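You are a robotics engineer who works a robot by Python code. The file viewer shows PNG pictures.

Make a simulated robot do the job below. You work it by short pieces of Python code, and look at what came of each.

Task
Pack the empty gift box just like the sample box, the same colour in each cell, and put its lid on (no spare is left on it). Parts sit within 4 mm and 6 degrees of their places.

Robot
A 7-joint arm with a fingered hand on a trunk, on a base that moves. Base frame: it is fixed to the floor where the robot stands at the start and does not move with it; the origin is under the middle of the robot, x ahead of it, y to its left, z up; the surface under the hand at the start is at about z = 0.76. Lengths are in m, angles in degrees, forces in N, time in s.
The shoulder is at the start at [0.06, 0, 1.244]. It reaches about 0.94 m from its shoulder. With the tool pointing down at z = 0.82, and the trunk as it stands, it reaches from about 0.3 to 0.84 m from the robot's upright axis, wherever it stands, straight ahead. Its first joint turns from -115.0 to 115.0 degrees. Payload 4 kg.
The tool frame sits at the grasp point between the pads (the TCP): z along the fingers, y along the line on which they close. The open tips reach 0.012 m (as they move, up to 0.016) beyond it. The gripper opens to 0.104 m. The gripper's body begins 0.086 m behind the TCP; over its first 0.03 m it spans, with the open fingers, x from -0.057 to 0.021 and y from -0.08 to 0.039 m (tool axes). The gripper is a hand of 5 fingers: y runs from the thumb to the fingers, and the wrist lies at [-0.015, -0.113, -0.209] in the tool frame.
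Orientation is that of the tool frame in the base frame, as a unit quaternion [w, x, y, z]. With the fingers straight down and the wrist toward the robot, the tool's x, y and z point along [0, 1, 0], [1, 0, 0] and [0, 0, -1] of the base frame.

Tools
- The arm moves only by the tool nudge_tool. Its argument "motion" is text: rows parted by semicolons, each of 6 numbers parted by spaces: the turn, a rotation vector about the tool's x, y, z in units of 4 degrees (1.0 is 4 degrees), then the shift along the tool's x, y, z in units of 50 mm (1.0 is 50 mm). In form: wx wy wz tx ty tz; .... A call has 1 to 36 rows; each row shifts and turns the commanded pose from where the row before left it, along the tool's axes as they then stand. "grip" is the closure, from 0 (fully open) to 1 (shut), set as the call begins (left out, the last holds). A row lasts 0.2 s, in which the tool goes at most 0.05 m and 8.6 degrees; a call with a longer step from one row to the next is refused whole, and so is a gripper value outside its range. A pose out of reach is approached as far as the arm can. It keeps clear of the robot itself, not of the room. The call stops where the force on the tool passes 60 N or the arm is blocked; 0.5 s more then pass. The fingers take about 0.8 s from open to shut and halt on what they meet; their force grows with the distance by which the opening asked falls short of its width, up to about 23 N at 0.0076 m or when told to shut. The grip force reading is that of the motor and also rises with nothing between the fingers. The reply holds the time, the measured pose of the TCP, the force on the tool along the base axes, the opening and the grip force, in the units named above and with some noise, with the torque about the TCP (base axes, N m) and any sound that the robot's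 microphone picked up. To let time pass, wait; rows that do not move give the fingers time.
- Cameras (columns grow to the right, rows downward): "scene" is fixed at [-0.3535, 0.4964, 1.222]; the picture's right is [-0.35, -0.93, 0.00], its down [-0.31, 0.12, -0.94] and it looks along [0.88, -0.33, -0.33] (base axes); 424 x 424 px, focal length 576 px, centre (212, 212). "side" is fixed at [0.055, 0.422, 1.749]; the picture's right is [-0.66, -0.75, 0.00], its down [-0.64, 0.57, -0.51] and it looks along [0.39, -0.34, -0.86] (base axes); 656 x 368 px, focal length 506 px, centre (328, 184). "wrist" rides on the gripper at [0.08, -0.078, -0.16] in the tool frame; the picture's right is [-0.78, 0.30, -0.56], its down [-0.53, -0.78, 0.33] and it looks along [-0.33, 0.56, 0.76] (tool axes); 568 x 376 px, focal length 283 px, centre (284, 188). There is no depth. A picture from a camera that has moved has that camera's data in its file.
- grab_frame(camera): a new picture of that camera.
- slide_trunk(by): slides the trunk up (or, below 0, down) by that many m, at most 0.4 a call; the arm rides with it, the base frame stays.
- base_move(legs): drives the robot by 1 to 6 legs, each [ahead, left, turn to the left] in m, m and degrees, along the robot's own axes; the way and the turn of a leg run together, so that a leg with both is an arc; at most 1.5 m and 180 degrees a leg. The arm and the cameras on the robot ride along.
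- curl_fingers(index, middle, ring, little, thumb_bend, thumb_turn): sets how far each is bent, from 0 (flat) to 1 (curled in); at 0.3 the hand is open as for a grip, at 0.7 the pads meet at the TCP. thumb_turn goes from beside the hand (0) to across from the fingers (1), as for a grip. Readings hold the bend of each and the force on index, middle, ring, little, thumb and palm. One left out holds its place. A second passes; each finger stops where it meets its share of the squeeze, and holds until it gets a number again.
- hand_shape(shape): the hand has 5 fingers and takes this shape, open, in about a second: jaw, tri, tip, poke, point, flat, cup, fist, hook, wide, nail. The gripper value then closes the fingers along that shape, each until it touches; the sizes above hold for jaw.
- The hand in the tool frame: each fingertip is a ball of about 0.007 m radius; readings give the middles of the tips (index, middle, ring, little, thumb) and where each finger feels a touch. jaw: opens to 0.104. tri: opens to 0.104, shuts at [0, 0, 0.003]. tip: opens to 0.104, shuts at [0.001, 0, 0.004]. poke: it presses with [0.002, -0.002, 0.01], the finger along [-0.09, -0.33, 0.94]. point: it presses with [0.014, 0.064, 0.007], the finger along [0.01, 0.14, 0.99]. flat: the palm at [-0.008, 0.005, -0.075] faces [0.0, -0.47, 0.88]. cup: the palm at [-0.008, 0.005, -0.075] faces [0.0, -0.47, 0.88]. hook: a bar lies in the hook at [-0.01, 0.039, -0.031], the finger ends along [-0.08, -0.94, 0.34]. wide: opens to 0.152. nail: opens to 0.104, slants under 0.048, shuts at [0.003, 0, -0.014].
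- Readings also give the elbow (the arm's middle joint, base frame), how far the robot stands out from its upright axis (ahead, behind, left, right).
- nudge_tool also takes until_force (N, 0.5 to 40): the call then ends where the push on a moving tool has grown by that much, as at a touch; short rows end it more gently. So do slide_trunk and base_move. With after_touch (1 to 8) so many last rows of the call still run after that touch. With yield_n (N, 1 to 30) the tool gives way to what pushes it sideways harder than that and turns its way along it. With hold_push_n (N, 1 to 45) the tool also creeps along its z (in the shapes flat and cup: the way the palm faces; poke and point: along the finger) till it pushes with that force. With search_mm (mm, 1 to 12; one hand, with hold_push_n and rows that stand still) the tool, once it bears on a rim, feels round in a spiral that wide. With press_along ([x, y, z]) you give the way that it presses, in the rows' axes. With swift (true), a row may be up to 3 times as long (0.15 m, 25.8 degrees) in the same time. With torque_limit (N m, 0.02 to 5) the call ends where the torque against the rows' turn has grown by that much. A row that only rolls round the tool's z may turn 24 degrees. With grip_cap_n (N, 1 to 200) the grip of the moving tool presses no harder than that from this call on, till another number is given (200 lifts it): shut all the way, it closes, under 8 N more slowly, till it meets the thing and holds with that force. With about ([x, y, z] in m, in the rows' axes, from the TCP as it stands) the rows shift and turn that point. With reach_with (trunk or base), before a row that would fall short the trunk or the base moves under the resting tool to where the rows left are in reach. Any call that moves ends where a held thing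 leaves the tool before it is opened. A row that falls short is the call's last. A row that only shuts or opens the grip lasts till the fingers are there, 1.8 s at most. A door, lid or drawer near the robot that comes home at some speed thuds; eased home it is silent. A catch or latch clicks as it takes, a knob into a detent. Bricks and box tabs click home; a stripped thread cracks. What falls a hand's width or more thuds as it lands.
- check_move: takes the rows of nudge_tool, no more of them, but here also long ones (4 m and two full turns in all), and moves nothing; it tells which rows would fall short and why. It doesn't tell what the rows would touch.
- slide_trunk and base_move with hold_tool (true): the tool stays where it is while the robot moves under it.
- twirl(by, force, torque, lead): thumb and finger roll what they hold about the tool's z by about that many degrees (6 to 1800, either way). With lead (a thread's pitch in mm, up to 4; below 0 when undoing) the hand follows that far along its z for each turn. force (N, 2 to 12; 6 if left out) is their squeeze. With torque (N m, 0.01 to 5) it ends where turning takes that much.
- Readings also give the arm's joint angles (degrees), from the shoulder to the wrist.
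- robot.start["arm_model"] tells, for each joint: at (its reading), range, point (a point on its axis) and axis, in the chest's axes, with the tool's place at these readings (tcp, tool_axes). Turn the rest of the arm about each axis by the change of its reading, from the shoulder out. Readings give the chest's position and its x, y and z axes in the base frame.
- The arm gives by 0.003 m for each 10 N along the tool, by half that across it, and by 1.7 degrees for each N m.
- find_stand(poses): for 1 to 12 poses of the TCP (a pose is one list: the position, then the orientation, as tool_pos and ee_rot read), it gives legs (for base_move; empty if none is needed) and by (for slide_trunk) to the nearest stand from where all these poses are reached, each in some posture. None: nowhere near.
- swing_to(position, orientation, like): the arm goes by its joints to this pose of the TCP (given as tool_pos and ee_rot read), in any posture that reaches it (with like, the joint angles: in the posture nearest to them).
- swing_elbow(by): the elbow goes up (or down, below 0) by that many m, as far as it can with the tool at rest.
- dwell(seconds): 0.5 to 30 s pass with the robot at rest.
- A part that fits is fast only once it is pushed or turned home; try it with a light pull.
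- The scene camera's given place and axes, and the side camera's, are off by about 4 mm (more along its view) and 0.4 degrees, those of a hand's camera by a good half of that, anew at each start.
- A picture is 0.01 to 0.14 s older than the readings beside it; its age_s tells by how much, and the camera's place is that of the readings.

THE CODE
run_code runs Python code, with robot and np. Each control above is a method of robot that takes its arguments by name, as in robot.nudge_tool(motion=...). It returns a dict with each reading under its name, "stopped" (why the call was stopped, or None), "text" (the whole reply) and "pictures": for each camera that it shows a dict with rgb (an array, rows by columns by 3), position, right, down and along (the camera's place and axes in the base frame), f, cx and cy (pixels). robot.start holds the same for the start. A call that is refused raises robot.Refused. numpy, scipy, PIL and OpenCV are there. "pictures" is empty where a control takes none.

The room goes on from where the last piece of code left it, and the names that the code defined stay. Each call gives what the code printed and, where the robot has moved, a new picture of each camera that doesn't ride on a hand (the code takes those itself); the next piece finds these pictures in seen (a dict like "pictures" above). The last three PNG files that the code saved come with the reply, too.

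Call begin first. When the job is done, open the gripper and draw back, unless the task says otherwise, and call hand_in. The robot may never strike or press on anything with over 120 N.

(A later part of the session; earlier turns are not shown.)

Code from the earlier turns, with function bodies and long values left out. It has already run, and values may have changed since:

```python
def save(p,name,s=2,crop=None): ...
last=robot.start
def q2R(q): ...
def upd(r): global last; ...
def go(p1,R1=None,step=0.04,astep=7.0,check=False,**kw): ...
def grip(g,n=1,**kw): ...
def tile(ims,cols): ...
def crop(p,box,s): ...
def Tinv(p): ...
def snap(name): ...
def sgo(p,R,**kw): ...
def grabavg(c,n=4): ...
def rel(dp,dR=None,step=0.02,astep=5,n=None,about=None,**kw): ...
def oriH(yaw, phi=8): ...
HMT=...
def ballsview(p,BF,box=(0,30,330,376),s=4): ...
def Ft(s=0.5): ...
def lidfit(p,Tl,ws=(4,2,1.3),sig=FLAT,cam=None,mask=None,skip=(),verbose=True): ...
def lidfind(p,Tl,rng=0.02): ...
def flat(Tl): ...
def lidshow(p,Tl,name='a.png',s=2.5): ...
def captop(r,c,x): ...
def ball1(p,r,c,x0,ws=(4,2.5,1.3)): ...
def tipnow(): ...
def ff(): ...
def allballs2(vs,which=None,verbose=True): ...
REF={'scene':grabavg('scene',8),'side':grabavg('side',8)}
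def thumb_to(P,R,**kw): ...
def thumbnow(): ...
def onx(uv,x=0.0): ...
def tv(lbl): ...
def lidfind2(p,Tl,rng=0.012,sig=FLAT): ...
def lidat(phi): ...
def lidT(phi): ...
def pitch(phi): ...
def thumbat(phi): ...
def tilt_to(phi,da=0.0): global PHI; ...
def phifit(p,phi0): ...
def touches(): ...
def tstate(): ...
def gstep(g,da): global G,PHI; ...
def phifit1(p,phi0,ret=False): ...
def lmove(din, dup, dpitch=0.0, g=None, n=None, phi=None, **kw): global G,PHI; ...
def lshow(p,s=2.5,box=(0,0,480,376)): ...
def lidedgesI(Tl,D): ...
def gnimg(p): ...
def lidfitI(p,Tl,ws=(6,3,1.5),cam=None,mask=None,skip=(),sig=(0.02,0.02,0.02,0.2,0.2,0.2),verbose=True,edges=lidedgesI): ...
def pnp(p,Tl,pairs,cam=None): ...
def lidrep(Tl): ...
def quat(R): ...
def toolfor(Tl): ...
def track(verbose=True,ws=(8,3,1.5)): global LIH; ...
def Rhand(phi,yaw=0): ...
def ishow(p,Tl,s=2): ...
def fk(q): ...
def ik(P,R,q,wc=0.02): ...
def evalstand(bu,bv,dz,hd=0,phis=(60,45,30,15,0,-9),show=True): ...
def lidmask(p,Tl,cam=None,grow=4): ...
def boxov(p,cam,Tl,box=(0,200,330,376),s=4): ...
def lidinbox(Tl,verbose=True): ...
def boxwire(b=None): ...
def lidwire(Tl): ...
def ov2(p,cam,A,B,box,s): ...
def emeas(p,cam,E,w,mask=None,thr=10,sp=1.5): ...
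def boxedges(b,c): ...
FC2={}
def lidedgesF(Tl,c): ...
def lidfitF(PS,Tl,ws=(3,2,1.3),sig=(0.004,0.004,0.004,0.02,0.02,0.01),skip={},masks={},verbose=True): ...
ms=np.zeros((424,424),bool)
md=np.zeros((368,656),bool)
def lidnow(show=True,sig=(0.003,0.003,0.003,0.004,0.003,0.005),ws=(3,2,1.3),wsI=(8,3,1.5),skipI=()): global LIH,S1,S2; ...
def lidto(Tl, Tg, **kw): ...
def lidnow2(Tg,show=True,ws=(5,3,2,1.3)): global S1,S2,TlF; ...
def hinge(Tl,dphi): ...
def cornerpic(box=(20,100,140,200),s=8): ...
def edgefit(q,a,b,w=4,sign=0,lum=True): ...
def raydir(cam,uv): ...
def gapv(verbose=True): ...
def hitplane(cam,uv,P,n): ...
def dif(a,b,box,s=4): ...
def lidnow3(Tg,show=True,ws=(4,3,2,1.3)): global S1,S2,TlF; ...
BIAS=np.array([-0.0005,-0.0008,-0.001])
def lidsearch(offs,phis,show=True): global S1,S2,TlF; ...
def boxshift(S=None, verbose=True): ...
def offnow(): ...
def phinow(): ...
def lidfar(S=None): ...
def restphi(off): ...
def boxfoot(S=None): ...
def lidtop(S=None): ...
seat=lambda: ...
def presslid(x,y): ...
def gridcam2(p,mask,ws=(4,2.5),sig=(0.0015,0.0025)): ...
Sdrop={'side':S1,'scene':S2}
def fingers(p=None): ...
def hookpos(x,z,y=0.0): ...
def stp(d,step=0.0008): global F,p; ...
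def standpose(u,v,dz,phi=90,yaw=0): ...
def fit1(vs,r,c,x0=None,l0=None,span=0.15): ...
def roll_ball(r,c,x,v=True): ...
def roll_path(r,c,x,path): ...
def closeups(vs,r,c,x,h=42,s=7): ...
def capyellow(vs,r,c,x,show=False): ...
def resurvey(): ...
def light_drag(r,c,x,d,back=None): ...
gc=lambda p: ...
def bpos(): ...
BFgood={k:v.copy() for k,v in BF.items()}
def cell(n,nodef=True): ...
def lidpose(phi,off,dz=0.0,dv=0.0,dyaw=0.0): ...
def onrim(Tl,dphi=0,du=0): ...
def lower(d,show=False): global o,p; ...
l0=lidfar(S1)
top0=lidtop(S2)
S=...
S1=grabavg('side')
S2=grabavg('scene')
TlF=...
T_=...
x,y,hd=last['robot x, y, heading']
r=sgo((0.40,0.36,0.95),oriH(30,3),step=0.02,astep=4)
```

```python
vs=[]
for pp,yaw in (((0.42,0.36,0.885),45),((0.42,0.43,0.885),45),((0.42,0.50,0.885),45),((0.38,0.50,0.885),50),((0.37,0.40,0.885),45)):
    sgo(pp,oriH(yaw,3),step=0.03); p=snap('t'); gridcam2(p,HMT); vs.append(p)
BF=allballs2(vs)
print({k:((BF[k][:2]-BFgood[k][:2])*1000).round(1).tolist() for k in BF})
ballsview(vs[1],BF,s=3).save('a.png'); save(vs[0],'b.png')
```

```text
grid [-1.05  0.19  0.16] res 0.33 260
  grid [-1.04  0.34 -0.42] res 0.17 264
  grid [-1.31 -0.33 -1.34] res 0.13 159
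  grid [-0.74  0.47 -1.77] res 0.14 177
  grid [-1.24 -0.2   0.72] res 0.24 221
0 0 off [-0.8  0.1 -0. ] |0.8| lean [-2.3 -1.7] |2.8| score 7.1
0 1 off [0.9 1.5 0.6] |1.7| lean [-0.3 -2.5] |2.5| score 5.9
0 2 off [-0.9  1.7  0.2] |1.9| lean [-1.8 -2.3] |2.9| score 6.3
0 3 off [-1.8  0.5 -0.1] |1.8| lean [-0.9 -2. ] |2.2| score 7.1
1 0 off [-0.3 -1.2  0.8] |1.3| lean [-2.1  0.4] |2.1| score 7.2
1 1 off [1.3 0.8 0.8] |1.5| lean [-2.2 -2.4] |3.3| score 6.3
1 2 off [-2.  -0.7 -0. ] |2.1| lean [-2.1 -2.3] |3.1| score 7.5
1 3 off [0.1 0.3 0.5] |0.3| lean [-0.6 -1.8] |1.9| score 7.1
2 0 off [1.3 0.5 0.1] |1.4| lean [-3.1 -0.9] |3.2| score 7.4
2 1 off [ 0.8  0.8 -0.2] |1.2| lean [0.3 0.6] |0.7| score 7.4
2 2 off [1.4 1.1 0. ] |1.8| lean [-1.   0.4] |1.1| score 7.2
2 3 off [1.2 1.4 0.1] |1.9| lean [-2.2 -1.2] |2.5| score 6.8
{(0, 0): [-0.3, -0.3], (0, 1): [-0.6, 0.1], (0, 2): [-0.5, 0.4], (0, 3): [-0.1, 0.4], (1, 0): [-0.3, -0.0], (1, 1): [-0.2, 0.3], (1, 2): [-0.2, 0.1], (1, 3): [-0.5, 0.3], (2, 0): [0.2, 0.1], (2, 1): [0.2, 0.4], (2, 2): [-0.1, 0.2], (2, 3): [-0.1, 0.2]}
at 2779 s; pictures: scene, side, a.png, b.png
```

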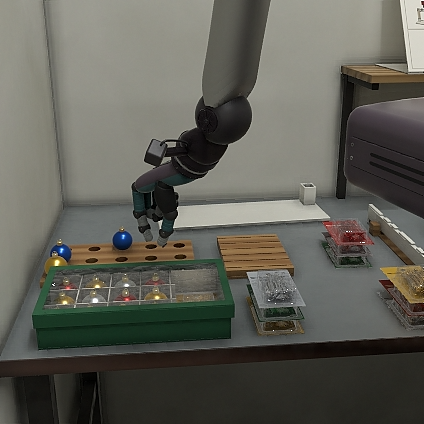

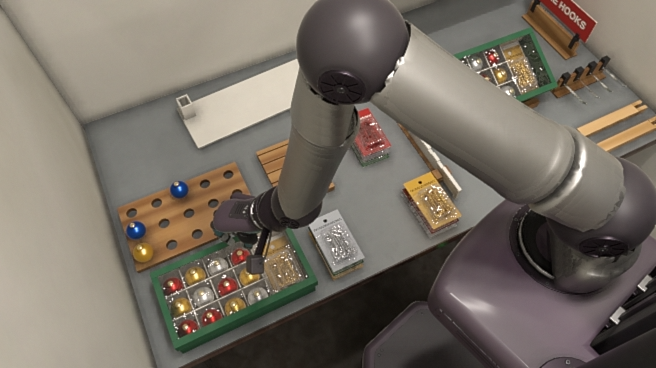

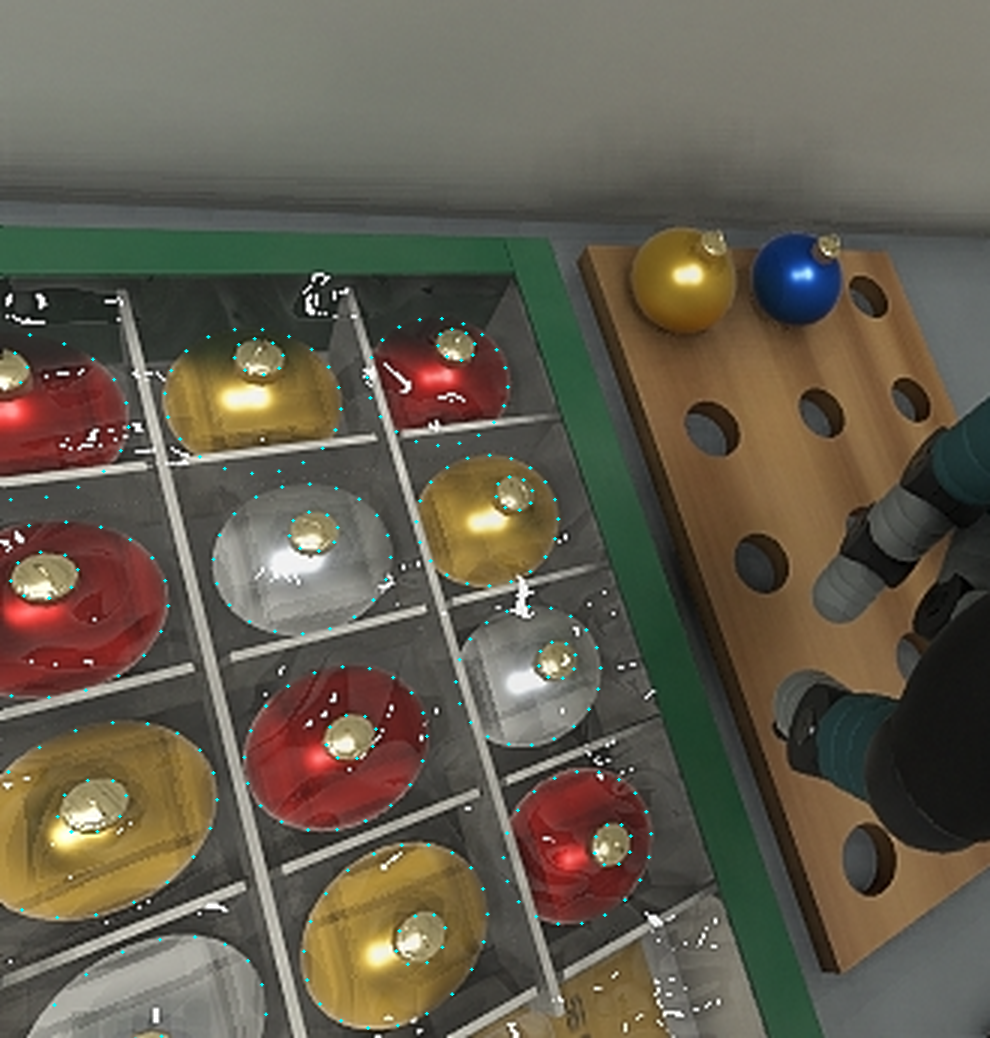

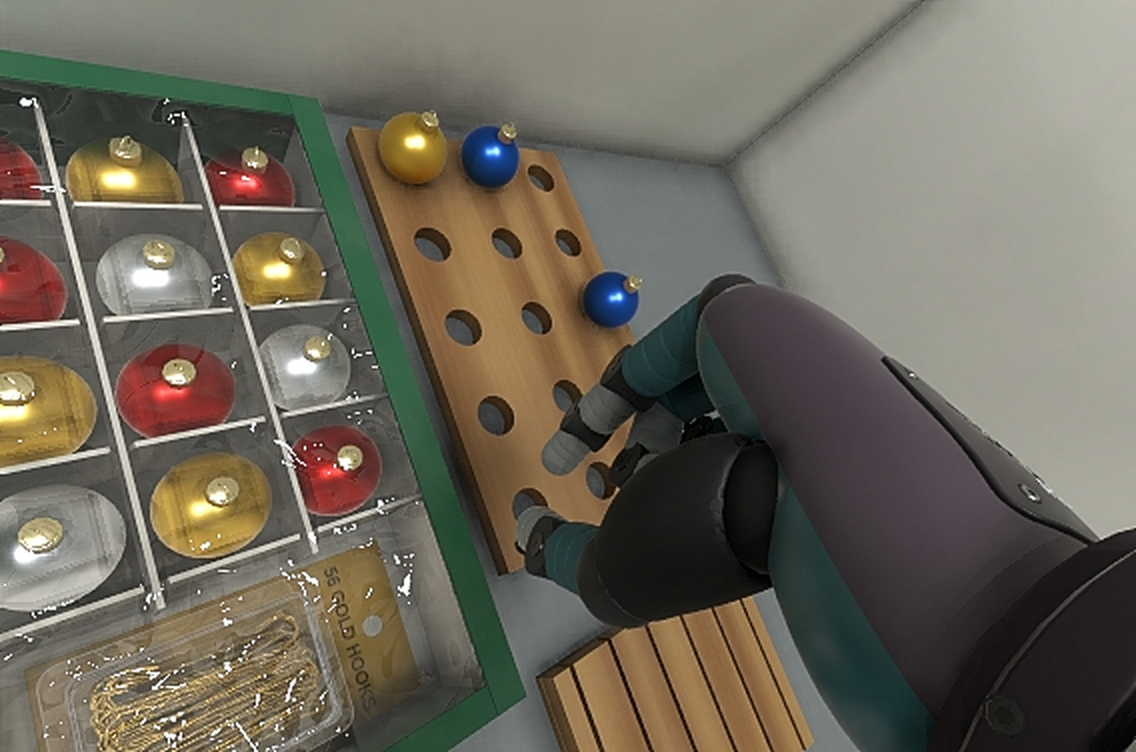

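```python
sgo((0.38,0.33,1.0),oriH(30,5),step=0.03,astep=4)
upd(robot.hand_shape(shape='jaw')); grip(0.0,2)
st0=robot.start
print(st0['tool_pos'],st0['ee_rot'],st0['joint angles'])
r=go(np.array([0.40,-0.02,1.12]),q2R(st0['ee_rot']),step=0.03,astep=4); print(r['stopped'],last['joint angles'],last['gripper_width'])
upd(robot.dwell(seconds=3))
A=grabavg('side'); B=grabavg('scene')
tile([crop(st0['pictures']['side'],(0,0,656,368),2),crop(A,(0,0,656,368),2)],1).save('a.png')
tile([crop(st0['pictures']['scene'],(0,150,424,380),3),crop(B,(0,150,424,380),3)],1).save('b.png')
```

```text
[0.4201, -0.2063, 1.0472] [-0.001, 0.707, 0.707, -0.001] [24.8, 27.4, -19.6, 123.5, -88.4, -31.6, 57.2]
None [101.1, 10.1, 95.5, 139.0, -41.9, 7.0, 31.2] 0.0987
at 2790 s; pictures: scene, side, a.png, b.png
```

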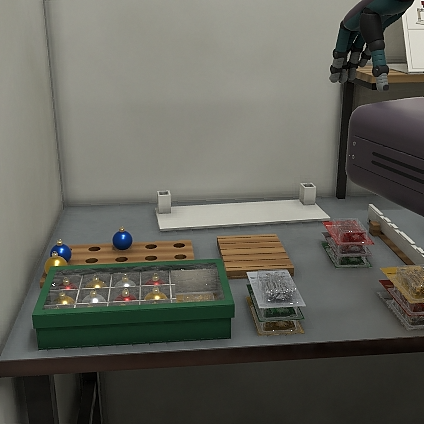

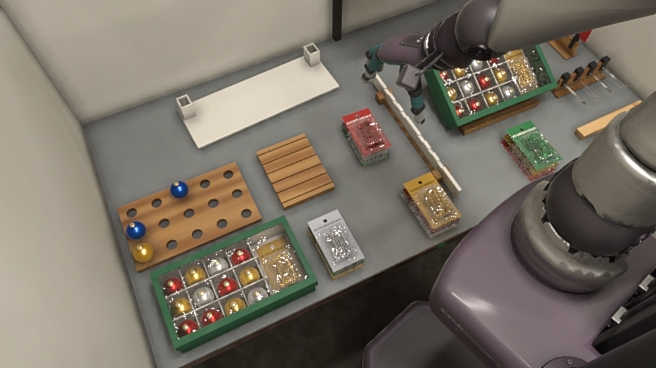

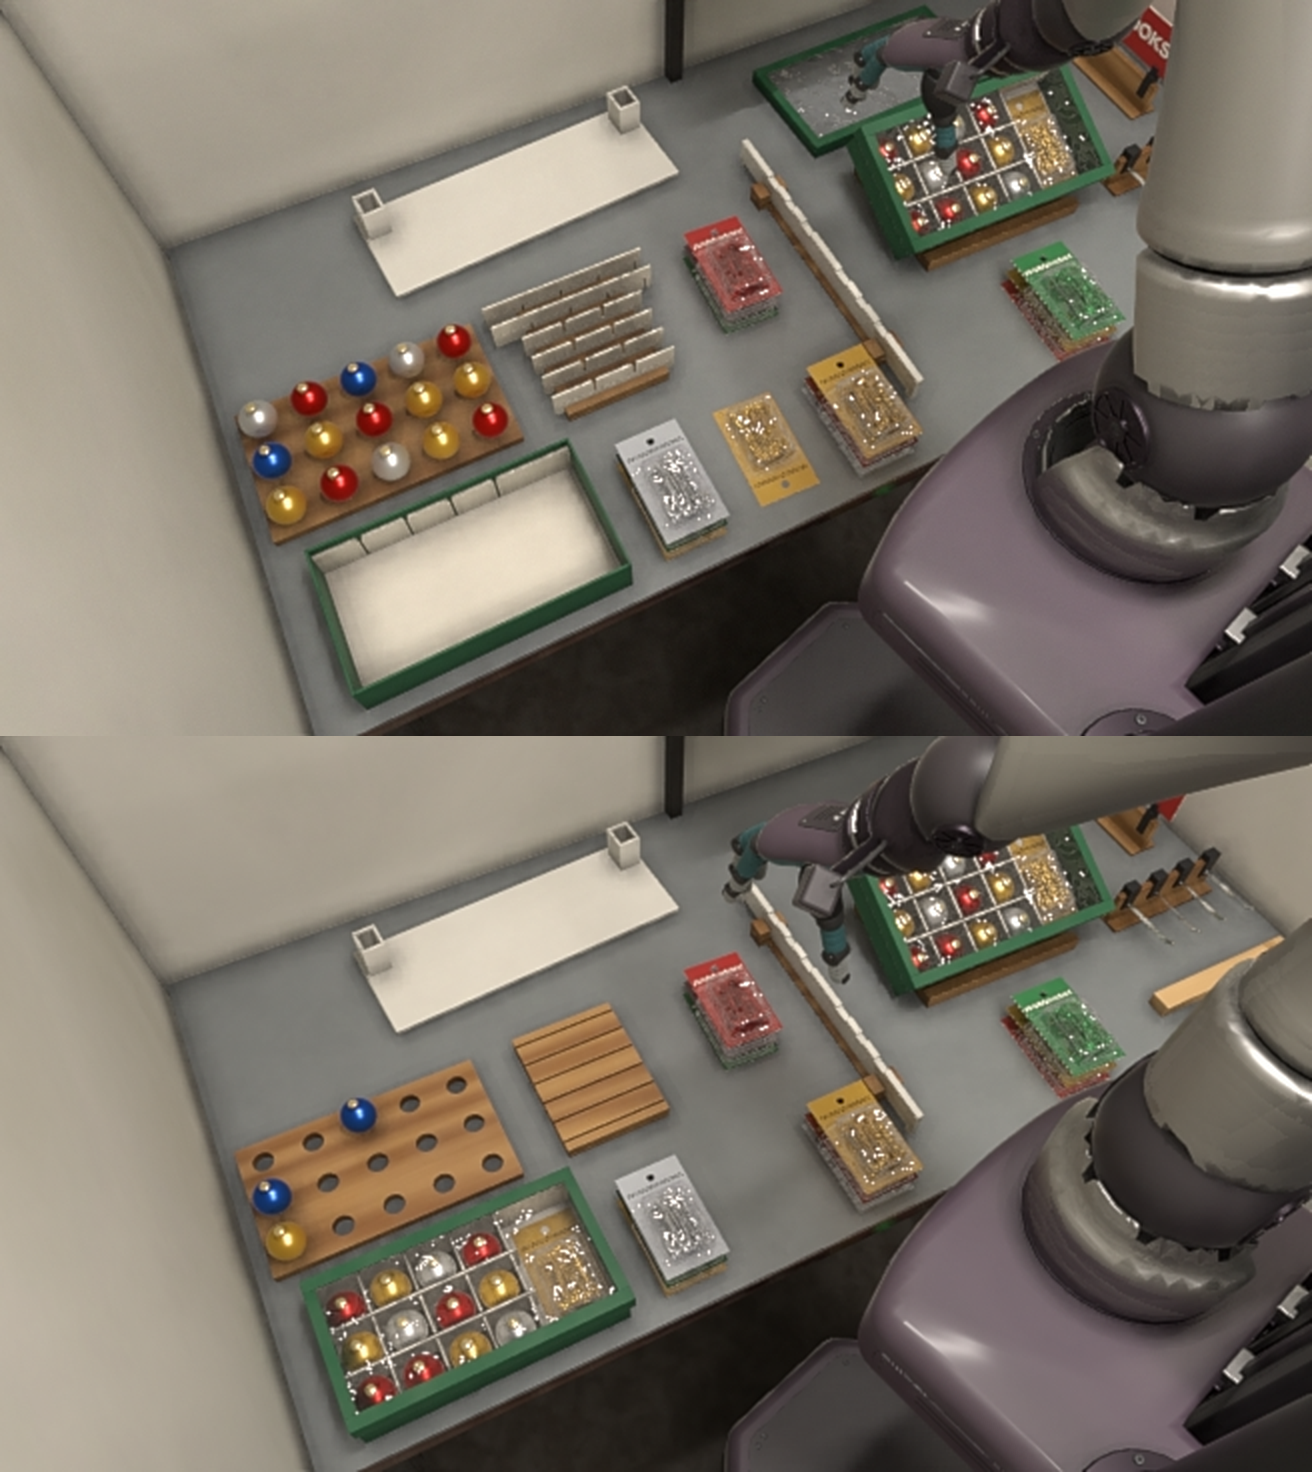

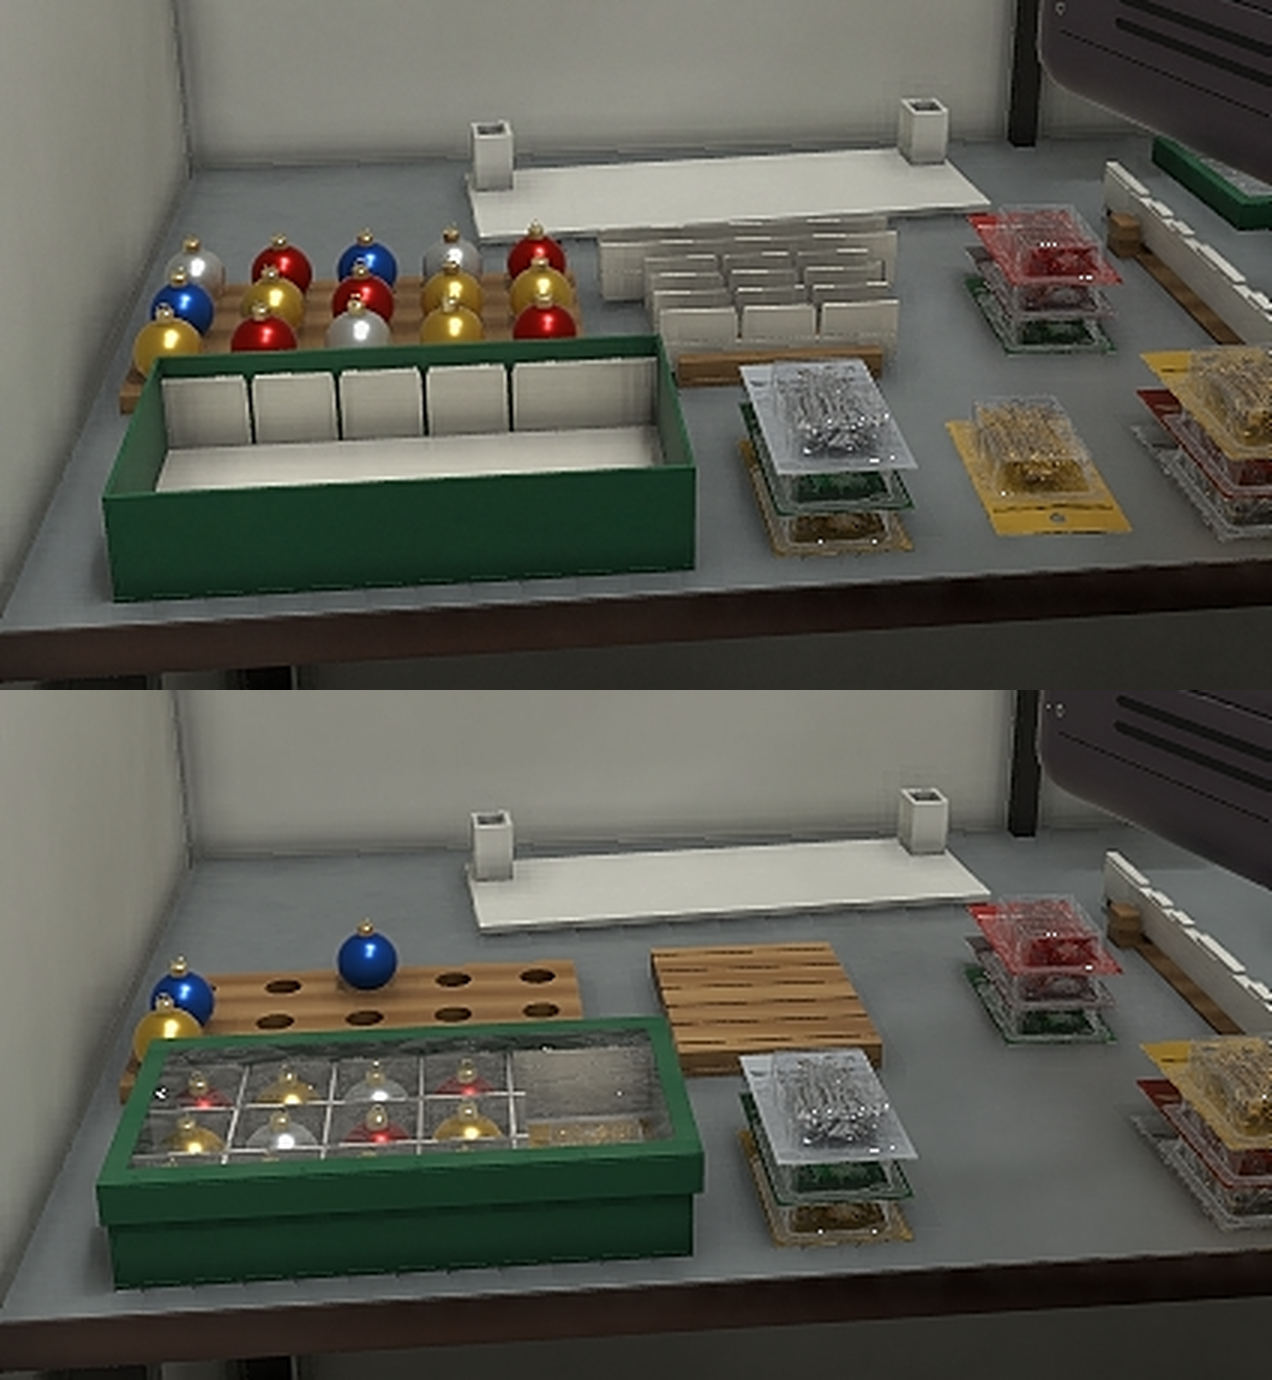

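Request:
hand_in()

```text
Handed in.
```

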